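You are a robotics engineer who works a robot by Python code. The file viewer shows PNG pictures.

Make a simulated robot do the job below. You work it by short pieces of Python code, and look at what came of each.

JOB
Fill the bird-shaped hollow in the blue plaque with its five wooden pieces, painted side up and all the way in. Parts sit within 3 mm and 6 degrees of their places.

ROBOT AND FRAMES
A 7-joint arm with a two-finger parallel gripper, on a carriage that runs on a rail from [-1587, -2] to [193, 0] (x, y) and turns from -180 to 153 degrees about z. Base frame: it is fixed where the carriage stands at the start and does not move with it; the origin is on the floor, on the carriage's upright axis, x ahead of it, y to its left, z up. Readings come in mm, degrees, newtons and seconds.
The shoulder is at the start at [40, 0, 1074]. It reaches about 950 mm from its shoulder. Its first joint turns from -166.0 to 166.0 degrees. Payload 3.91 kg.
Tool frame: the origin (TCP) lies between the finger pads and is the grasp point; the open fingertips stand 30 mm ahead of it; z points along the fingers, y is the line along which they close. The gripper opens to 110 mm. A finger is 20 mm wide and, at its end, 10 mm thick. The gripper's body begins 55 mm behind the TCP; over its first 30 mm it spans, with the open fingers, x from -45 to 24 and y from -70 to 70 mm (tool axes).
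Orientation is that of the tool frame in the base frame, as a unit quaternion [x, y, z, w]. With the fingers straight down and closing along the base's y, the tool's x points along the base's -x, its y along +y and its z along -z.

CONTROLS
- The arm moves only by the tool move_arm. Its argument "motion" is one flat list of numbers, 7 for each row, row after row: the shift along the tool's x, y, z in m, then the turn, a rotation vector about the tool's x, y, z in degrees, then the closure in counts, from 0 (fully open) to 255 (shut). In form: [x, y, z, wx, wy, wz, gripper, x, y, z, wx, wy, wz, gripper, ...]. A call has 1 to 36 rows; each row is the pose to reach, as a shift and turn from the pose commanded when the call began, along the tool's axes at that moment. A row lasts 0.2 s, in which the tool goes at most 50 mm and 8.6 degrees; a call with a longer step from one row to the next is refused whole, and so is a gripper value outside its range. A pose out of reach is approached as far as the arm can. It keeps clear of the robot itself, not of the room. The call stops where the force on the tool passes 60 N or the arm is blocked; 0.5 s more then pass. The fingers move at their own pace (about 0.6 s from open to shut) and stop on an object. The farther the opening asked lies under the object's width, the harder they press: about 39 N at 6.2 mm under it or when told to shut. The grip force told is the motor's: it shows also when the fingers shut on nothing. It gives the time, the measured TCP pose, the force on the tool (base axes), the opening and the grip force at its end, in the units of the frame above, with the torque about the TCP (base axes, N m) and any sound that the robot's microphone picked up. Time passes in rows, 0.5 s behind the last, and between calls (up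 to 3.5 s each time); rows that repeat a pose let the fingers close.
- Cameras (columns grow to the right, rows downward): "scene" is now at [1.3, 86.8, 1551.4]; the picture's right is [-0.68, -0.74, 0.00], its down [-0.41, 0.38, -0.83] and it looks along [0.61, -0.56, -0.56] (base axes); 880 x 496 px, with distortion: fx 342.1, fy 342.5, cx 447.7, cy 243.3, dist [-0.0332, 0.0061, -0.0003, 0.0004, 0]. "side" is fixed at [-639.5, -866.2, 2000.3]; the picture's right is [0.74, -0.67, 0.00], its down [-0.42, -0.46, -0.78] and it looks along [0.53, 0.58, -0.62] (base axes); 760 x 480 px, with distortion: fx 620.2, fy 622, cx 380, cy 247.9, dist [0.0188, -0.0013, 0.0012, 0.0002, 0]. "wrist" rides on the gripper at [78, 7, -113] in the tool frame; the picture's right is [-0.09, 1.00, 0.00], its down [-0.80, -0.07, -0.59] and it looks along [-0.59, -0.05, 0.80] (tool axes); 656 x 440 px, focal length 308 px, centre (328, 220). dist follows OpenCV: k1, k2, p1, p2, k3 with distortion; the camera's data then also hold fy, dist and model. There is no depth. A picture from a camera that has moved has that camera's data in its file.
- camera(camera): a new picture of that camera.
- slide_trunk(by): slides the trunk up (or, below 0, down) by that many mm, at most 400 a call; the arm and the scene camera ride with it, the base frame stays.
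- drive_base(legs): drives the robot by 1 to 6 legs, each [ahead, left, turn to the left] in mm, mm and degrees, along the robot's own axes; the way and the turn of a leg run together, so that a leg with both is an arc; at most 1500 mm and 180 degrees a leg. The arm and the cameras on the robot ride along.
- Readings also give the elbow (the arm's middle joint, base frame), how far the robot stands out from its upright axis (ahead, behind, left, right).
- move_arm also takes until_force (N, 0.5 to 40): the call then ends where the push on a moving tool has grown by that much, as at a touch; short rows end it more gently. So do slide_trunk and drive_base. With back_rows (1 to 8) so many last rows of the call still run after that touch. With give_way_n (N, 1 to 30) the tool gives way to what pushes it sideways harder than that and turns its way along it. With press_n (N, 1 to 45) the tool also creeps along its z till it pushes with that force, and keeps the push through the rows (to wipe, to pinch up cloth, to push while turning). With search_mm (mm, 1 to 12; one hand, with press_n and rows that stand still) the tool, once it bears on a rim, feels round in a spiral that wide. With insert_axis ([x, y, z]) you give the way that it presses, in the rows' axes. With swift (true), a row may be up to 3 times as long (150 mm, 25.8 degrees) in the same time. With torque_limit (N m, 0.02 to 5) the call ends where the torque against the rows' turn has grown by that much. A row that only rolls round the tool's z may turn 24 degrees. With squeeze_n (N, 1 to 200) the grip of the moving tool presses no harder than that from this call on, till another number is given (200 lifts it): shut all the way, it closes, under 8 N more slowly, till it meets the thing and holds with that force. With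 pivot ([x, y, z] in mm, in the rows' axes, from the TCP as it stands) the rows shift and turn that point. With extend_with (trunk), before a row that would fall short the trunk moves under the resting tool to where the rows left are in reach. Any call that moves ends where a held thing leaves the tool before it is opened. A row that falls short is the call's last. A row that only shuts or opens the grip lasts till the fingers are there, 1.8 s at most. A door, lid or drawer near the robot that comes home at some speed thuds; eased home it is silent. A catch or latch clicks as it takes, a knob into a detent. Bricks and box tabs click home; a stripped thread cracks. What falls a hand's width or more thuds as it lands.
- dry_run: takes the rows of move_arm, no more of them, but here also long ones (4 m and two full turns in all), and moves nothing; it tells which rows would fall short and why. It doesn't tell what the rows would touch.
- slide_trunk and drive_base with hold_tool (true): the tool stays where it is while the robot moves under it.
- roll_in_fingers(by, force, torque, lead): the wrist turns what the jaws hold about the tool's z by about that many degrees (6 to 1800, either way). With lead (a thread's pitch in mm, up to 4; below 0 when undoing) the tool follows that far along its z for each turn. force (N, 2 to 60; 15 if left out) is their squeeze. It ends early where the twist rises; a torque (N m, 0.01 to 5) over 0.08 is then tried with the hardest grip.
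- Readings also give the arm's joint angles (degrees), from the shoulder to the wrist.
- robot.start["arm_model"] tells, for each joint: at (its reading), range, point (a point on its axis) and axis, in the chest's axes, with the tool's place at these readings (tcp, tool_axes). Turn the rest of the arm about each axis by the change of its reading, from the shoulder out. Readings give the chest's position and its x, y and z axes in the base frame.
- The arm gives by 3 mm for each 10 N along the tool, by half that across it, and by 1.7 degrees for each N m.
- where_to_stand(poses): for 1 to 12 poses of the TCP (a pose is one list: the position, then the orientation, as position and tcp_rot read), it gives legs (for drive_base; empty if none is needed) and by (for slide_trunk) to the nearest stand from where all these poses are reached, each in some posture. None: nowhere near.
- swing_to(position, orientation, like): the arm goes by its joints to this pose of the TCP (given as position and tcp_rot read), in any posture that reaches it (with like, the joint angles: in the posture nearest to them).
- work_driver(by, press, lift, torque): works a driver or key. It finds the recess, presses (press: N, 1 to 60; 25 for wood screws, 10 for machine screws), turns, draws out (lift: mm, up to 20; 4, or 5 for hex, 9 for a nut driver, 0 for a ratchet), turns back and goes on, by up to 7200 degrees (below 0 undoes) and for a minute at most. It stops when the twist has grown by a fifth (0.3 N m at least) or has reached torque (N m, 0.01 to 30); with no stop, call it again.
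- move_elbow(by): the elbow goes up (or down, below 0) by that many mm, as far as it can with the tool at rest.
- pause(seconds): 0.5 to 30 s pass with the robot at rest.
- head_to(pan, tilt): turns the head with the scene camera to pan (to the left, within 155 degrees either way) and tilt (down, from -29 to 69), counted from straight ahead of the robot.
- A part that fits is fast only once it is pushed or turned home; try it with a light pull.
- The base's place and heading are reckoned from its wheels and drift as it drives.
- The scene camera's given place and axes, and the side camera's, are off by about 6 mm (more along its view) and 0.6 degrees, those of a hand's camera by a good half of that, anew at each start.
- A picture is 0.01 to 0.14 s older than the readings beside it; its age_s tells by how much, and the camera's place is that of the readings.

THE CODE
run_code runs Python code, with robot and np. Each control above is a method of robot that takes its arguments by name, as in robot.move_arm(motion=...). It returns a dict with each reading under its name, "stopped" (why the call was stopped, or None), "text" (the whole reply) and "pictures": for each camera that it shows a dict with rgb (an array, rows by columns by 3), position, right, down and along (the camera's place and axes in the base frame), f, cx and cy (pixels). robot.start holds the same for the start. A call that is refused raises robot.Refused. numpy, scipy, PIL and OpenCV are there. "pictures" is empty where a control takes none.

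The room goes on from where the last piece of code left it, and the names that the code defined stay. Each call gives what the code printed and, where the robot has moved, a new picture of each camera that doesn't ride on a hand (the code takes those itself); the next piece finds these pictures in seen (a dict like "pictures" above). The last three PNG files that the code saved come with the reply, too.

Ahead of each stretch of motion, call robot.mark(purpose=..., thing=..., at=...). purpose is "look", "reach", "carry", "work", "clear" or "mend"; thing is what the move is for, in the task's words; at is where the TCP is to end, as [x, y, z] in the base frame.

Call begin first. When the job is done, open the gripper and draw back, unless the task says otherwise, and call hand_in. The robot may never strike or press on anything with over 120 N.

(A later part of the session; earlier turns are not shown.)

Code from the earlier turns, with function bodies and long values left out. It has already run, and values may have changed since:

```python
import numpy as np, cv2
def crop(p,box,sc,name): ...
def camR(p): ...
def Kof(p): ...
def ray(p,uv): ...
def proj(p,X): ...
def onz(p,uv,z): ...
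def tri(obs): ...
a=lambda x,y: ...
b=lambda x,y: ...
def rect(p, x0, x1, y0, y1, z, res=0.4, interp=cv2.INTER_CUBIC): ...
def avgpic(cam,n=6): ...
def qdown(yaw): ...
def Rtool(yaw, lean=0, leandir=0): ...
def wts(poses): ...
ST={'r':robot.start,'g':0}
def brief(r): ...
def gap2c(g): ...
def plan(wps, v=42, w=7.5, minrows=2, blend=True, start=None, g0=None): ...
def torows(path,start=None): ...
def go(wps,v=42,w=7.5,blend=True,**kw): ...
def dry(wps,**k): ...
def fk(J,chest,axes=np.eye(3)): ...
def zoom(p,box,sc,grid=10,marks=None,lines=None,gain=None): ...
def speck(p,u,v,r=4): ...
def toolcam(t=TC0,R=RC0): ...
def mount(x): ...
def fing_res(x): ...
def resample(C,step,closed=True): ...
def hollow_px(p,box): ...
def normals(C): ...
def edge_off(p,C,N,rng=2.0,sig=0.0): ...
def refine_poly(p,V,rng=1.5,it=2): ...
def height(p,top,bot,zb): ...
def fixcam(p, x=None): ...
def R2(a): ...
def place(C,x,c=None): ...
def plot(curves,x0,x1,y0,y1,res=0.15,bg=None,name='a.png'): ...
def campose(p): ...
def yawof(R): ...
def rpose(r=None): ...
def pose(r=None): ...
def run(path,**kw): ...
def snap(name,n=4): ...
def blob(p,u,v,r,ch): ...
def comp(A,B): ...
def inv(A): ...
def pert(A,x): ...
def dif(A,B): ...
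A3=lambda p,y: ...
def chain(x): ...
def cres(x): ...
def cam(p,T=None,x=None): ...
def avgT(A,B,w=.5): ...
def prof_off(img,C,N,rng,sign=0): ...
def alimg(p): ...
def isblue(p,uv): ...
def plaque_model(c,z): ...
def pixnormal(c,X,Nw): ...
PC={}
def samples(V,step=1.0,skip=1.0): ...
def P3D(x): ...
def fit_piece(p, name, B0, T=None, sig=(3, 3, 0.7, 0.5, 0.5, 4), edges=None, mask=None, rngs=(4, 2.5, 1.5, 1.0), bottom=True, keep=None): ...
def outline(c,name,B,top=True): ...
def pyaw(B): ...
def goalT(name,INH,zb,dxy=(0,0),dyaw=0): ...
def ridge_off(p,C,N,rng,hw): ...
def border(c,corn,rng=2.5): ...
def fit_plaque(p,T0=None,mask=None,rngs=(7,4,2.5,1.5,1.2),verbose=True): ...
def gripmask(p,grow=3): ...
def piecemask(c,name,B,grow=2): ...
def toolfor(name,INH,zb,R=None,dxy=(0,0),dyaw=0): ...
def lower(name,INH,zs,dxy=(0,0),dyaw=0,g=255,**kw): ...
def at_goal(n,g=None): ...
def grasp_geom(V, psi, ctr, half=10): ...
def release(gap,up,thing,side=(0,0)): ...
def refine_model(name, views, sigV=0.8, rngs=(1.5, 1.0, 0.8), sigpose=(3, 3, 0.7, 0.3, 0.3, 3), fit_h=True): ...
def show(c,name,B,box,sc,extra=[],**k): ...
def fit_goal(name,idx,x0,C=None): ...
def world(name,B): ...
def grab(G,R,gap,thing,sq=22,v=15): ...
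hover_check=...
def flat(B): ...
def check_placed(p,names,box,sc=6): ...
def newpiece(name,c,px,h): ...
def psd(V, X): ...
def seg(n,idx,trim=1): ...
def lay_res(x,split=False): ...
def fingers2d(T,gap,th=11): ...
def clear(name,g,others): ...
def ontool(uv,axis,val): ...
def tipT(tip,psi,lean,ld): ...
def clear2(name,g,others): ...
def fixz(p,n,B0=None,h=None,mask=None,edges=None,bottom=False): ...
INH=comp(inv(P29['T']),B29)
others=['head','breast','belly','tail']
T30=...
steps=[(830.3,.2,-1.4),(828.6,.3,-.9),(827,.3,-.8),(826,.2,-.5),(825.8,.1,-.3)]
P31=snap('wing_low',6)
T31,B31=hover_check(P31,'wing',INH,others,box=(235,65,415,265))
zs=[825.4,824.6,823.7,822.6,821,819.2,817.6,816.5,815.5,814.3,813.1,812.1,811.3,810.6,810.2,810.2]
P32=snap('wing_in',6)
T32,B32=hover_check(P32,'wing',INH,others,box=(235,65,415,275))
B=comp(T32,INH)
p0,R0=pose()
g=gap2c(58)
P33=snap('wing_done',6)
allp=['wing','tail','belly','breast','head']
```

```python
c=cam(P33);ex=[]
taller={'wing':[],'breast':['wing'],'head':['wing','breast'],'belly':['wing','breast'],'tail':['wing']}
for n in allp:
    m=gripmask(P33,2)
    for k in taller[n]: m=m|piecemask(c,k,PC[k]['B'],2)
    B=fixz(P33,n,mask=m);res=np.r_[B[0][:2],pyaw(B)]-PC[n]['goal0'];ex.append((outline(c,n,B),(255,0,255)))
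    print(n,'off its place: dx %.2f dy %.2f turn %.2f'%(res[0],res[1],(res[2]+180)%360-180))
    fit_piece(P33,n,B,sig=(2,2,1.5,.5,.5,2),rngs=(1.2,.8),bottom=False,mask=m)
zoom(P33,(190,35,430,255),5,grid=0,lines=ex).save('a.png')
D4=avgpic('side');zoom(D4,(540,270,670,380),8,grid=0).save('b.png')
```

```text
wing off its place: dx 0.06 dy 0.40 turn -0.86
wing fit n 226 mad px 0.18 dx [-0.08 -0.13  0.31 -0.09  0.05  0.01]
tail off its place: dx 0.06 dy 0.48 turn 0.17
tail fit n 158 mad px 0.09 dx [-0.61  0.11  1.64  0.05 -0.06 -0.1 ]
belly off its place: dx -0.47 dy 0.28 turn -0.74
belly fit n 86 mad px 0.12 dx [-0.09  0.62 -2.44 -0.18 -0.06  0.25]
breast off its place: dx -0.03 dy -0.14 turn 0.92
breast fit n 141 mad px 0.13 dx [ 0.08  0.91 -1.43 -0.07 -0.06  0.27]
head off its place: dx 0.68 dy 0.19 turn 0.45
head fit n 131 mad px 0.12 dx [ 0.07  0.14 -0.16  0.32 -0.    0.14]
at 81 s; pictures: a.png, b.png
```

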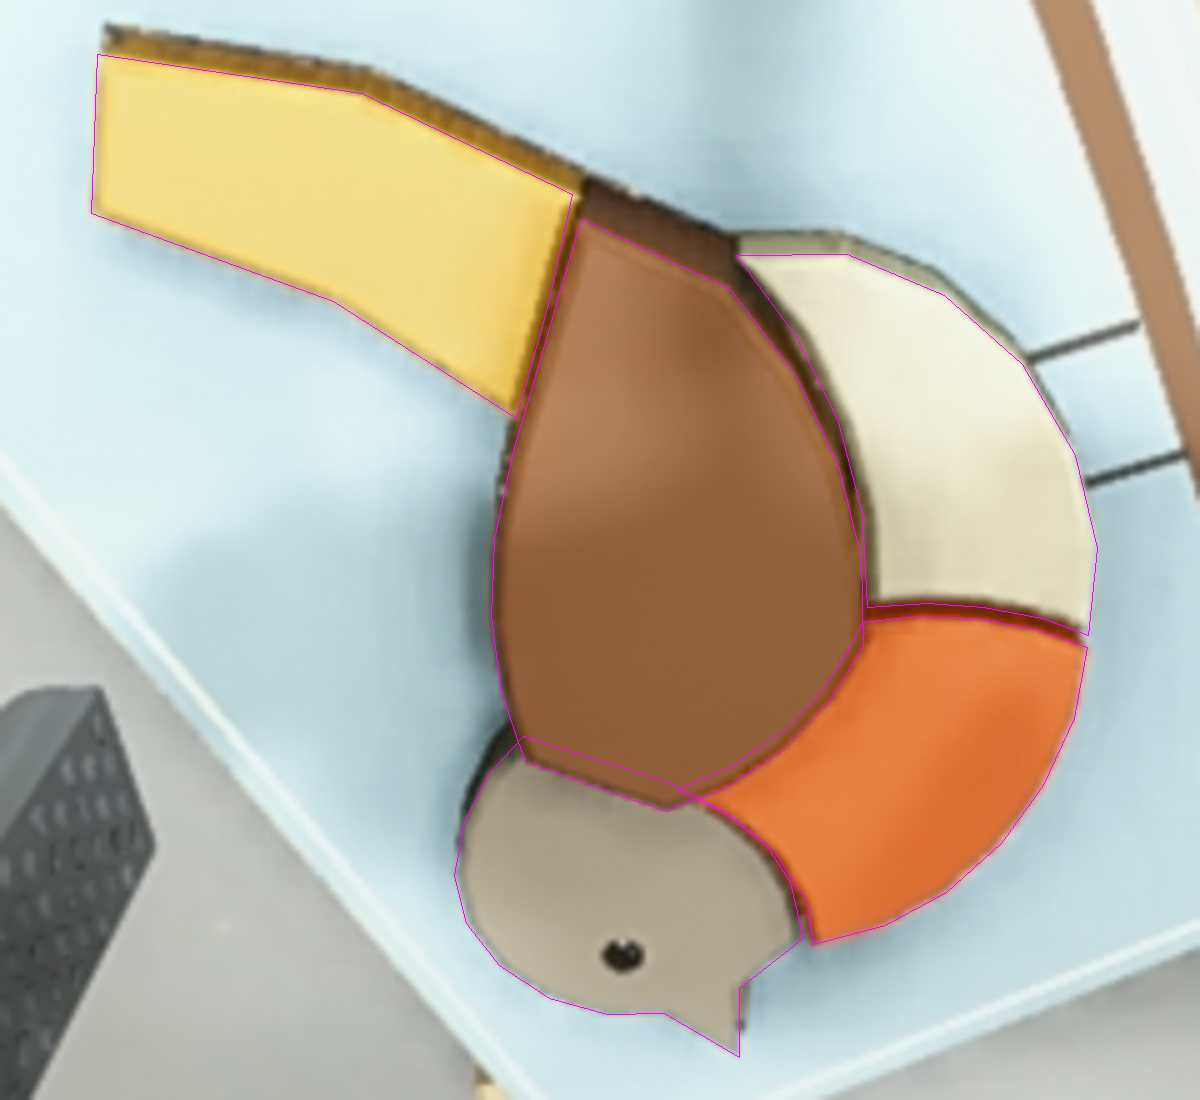

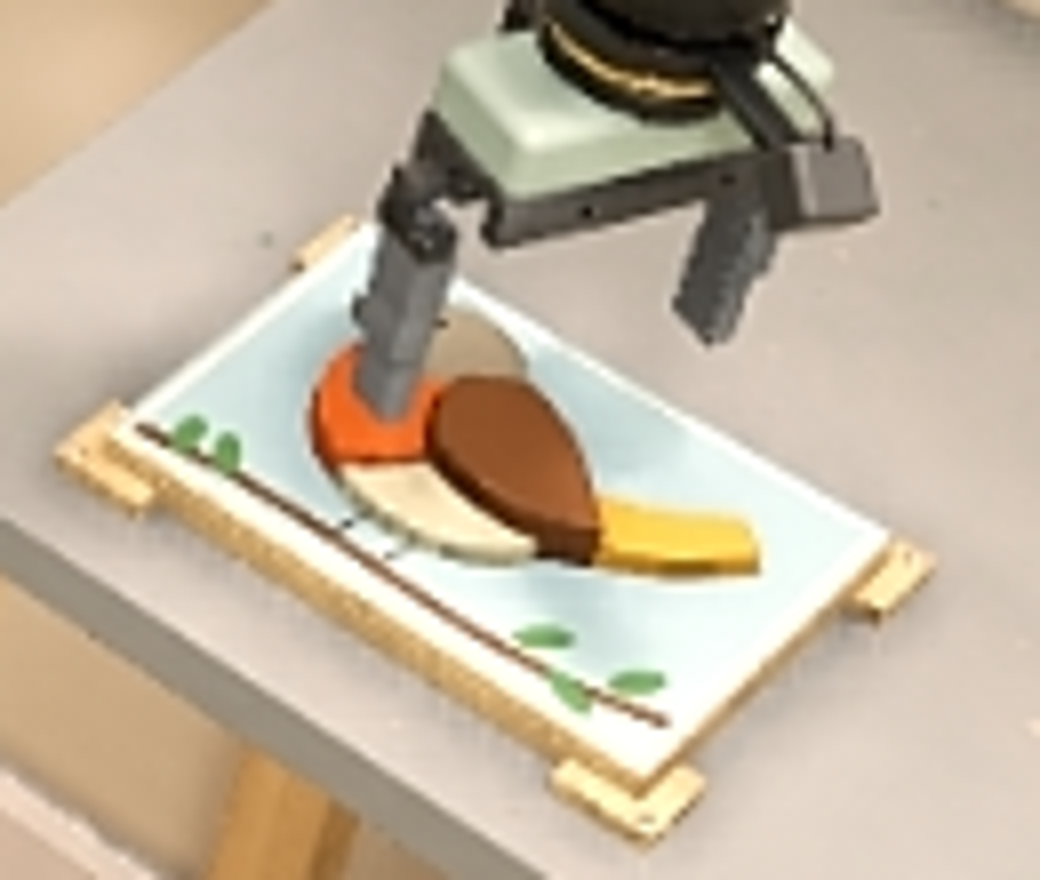

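```python
p0,R0=pose();end=p0+[-50,10,110]
robot.mark(purpose='clear',thing='blue plaque',at=[float(x) for x in end])
go([(end,R0,0)])
P34=snap('final');D5=avgpic('side');zoom(D5,(540,270,670,380),8,grid=0).save('b.png')
```

```text
t 82.9 pos [ 521.7 -410.1 1011.7] yaw 65.66 z-axis [ 0.004   0.0049 -1.    ] F [-0.6, -0.2, 0.2] T [-0.02, 0.01, 0.01] gap 109.7 gf 0.1 stopped None J [75.8, 26.5, 26.7, 103.1, -14.0, 53.8, -109.1]
cam-derived [ 521.2 -408.8 1012.3] minus cmd [-2.1  1.6 -0.1] [ 0.19 -0.05  0.02]
at 83 s; pictures: scene, side, w.png, b.png
```

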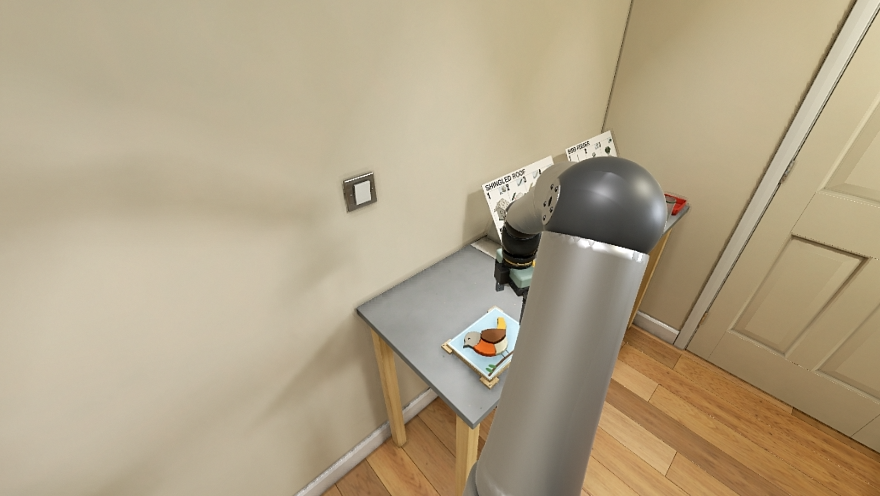

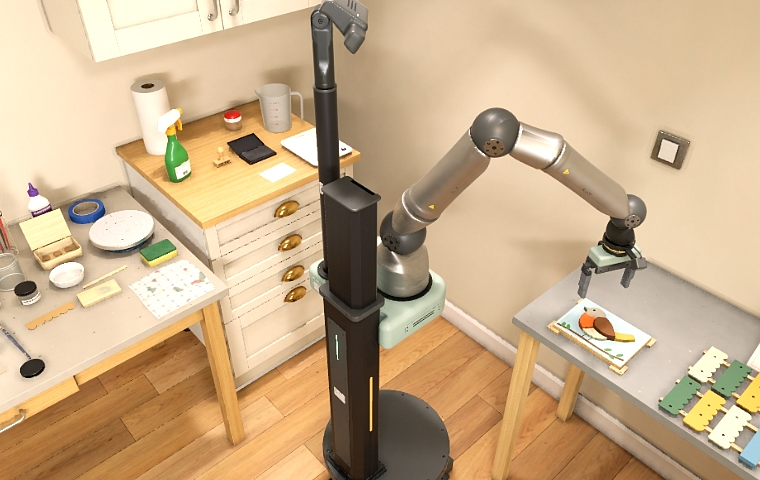

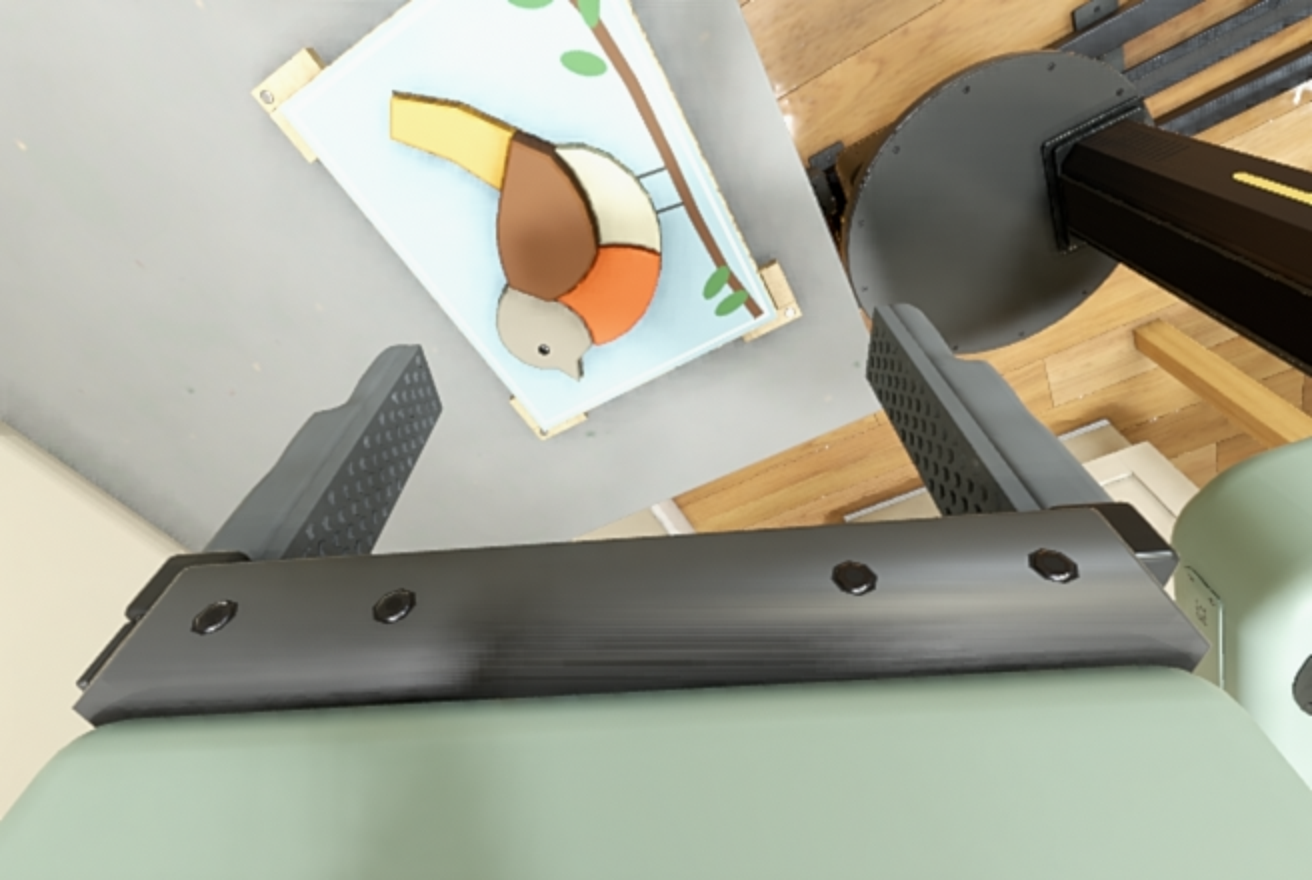

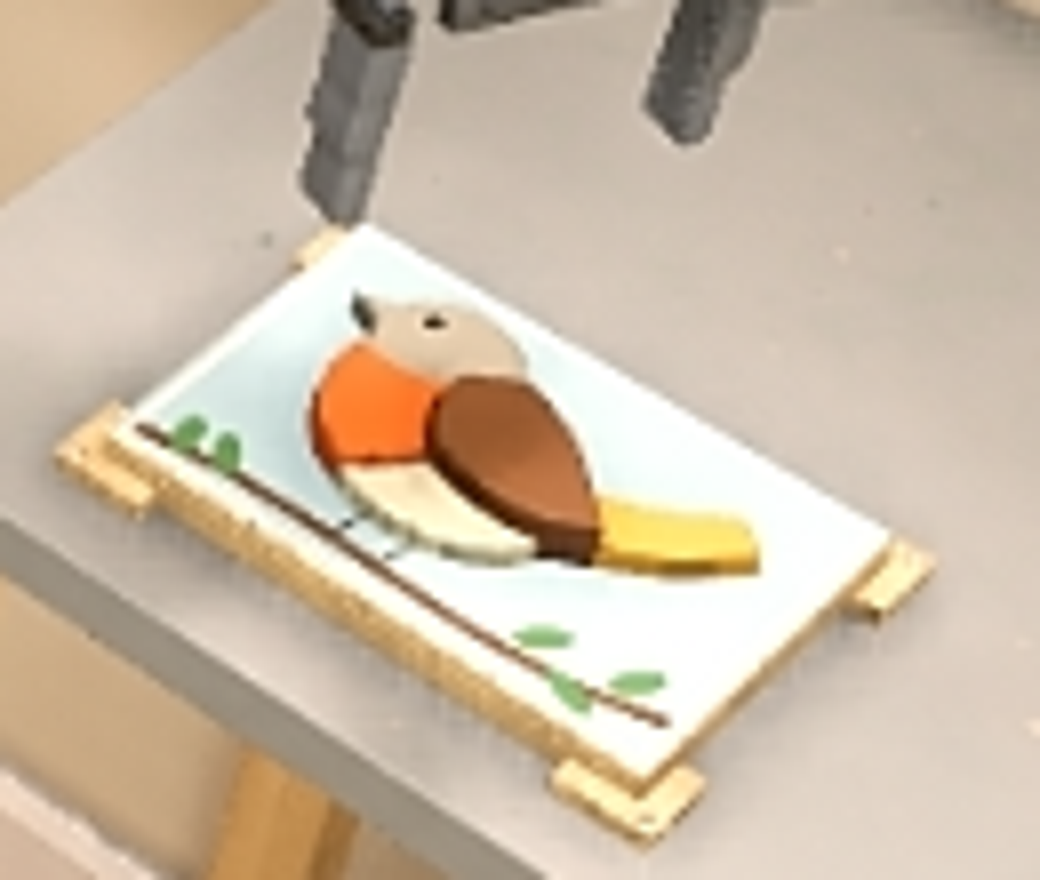

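Request:
hand_in()

```text
Handed in.
```

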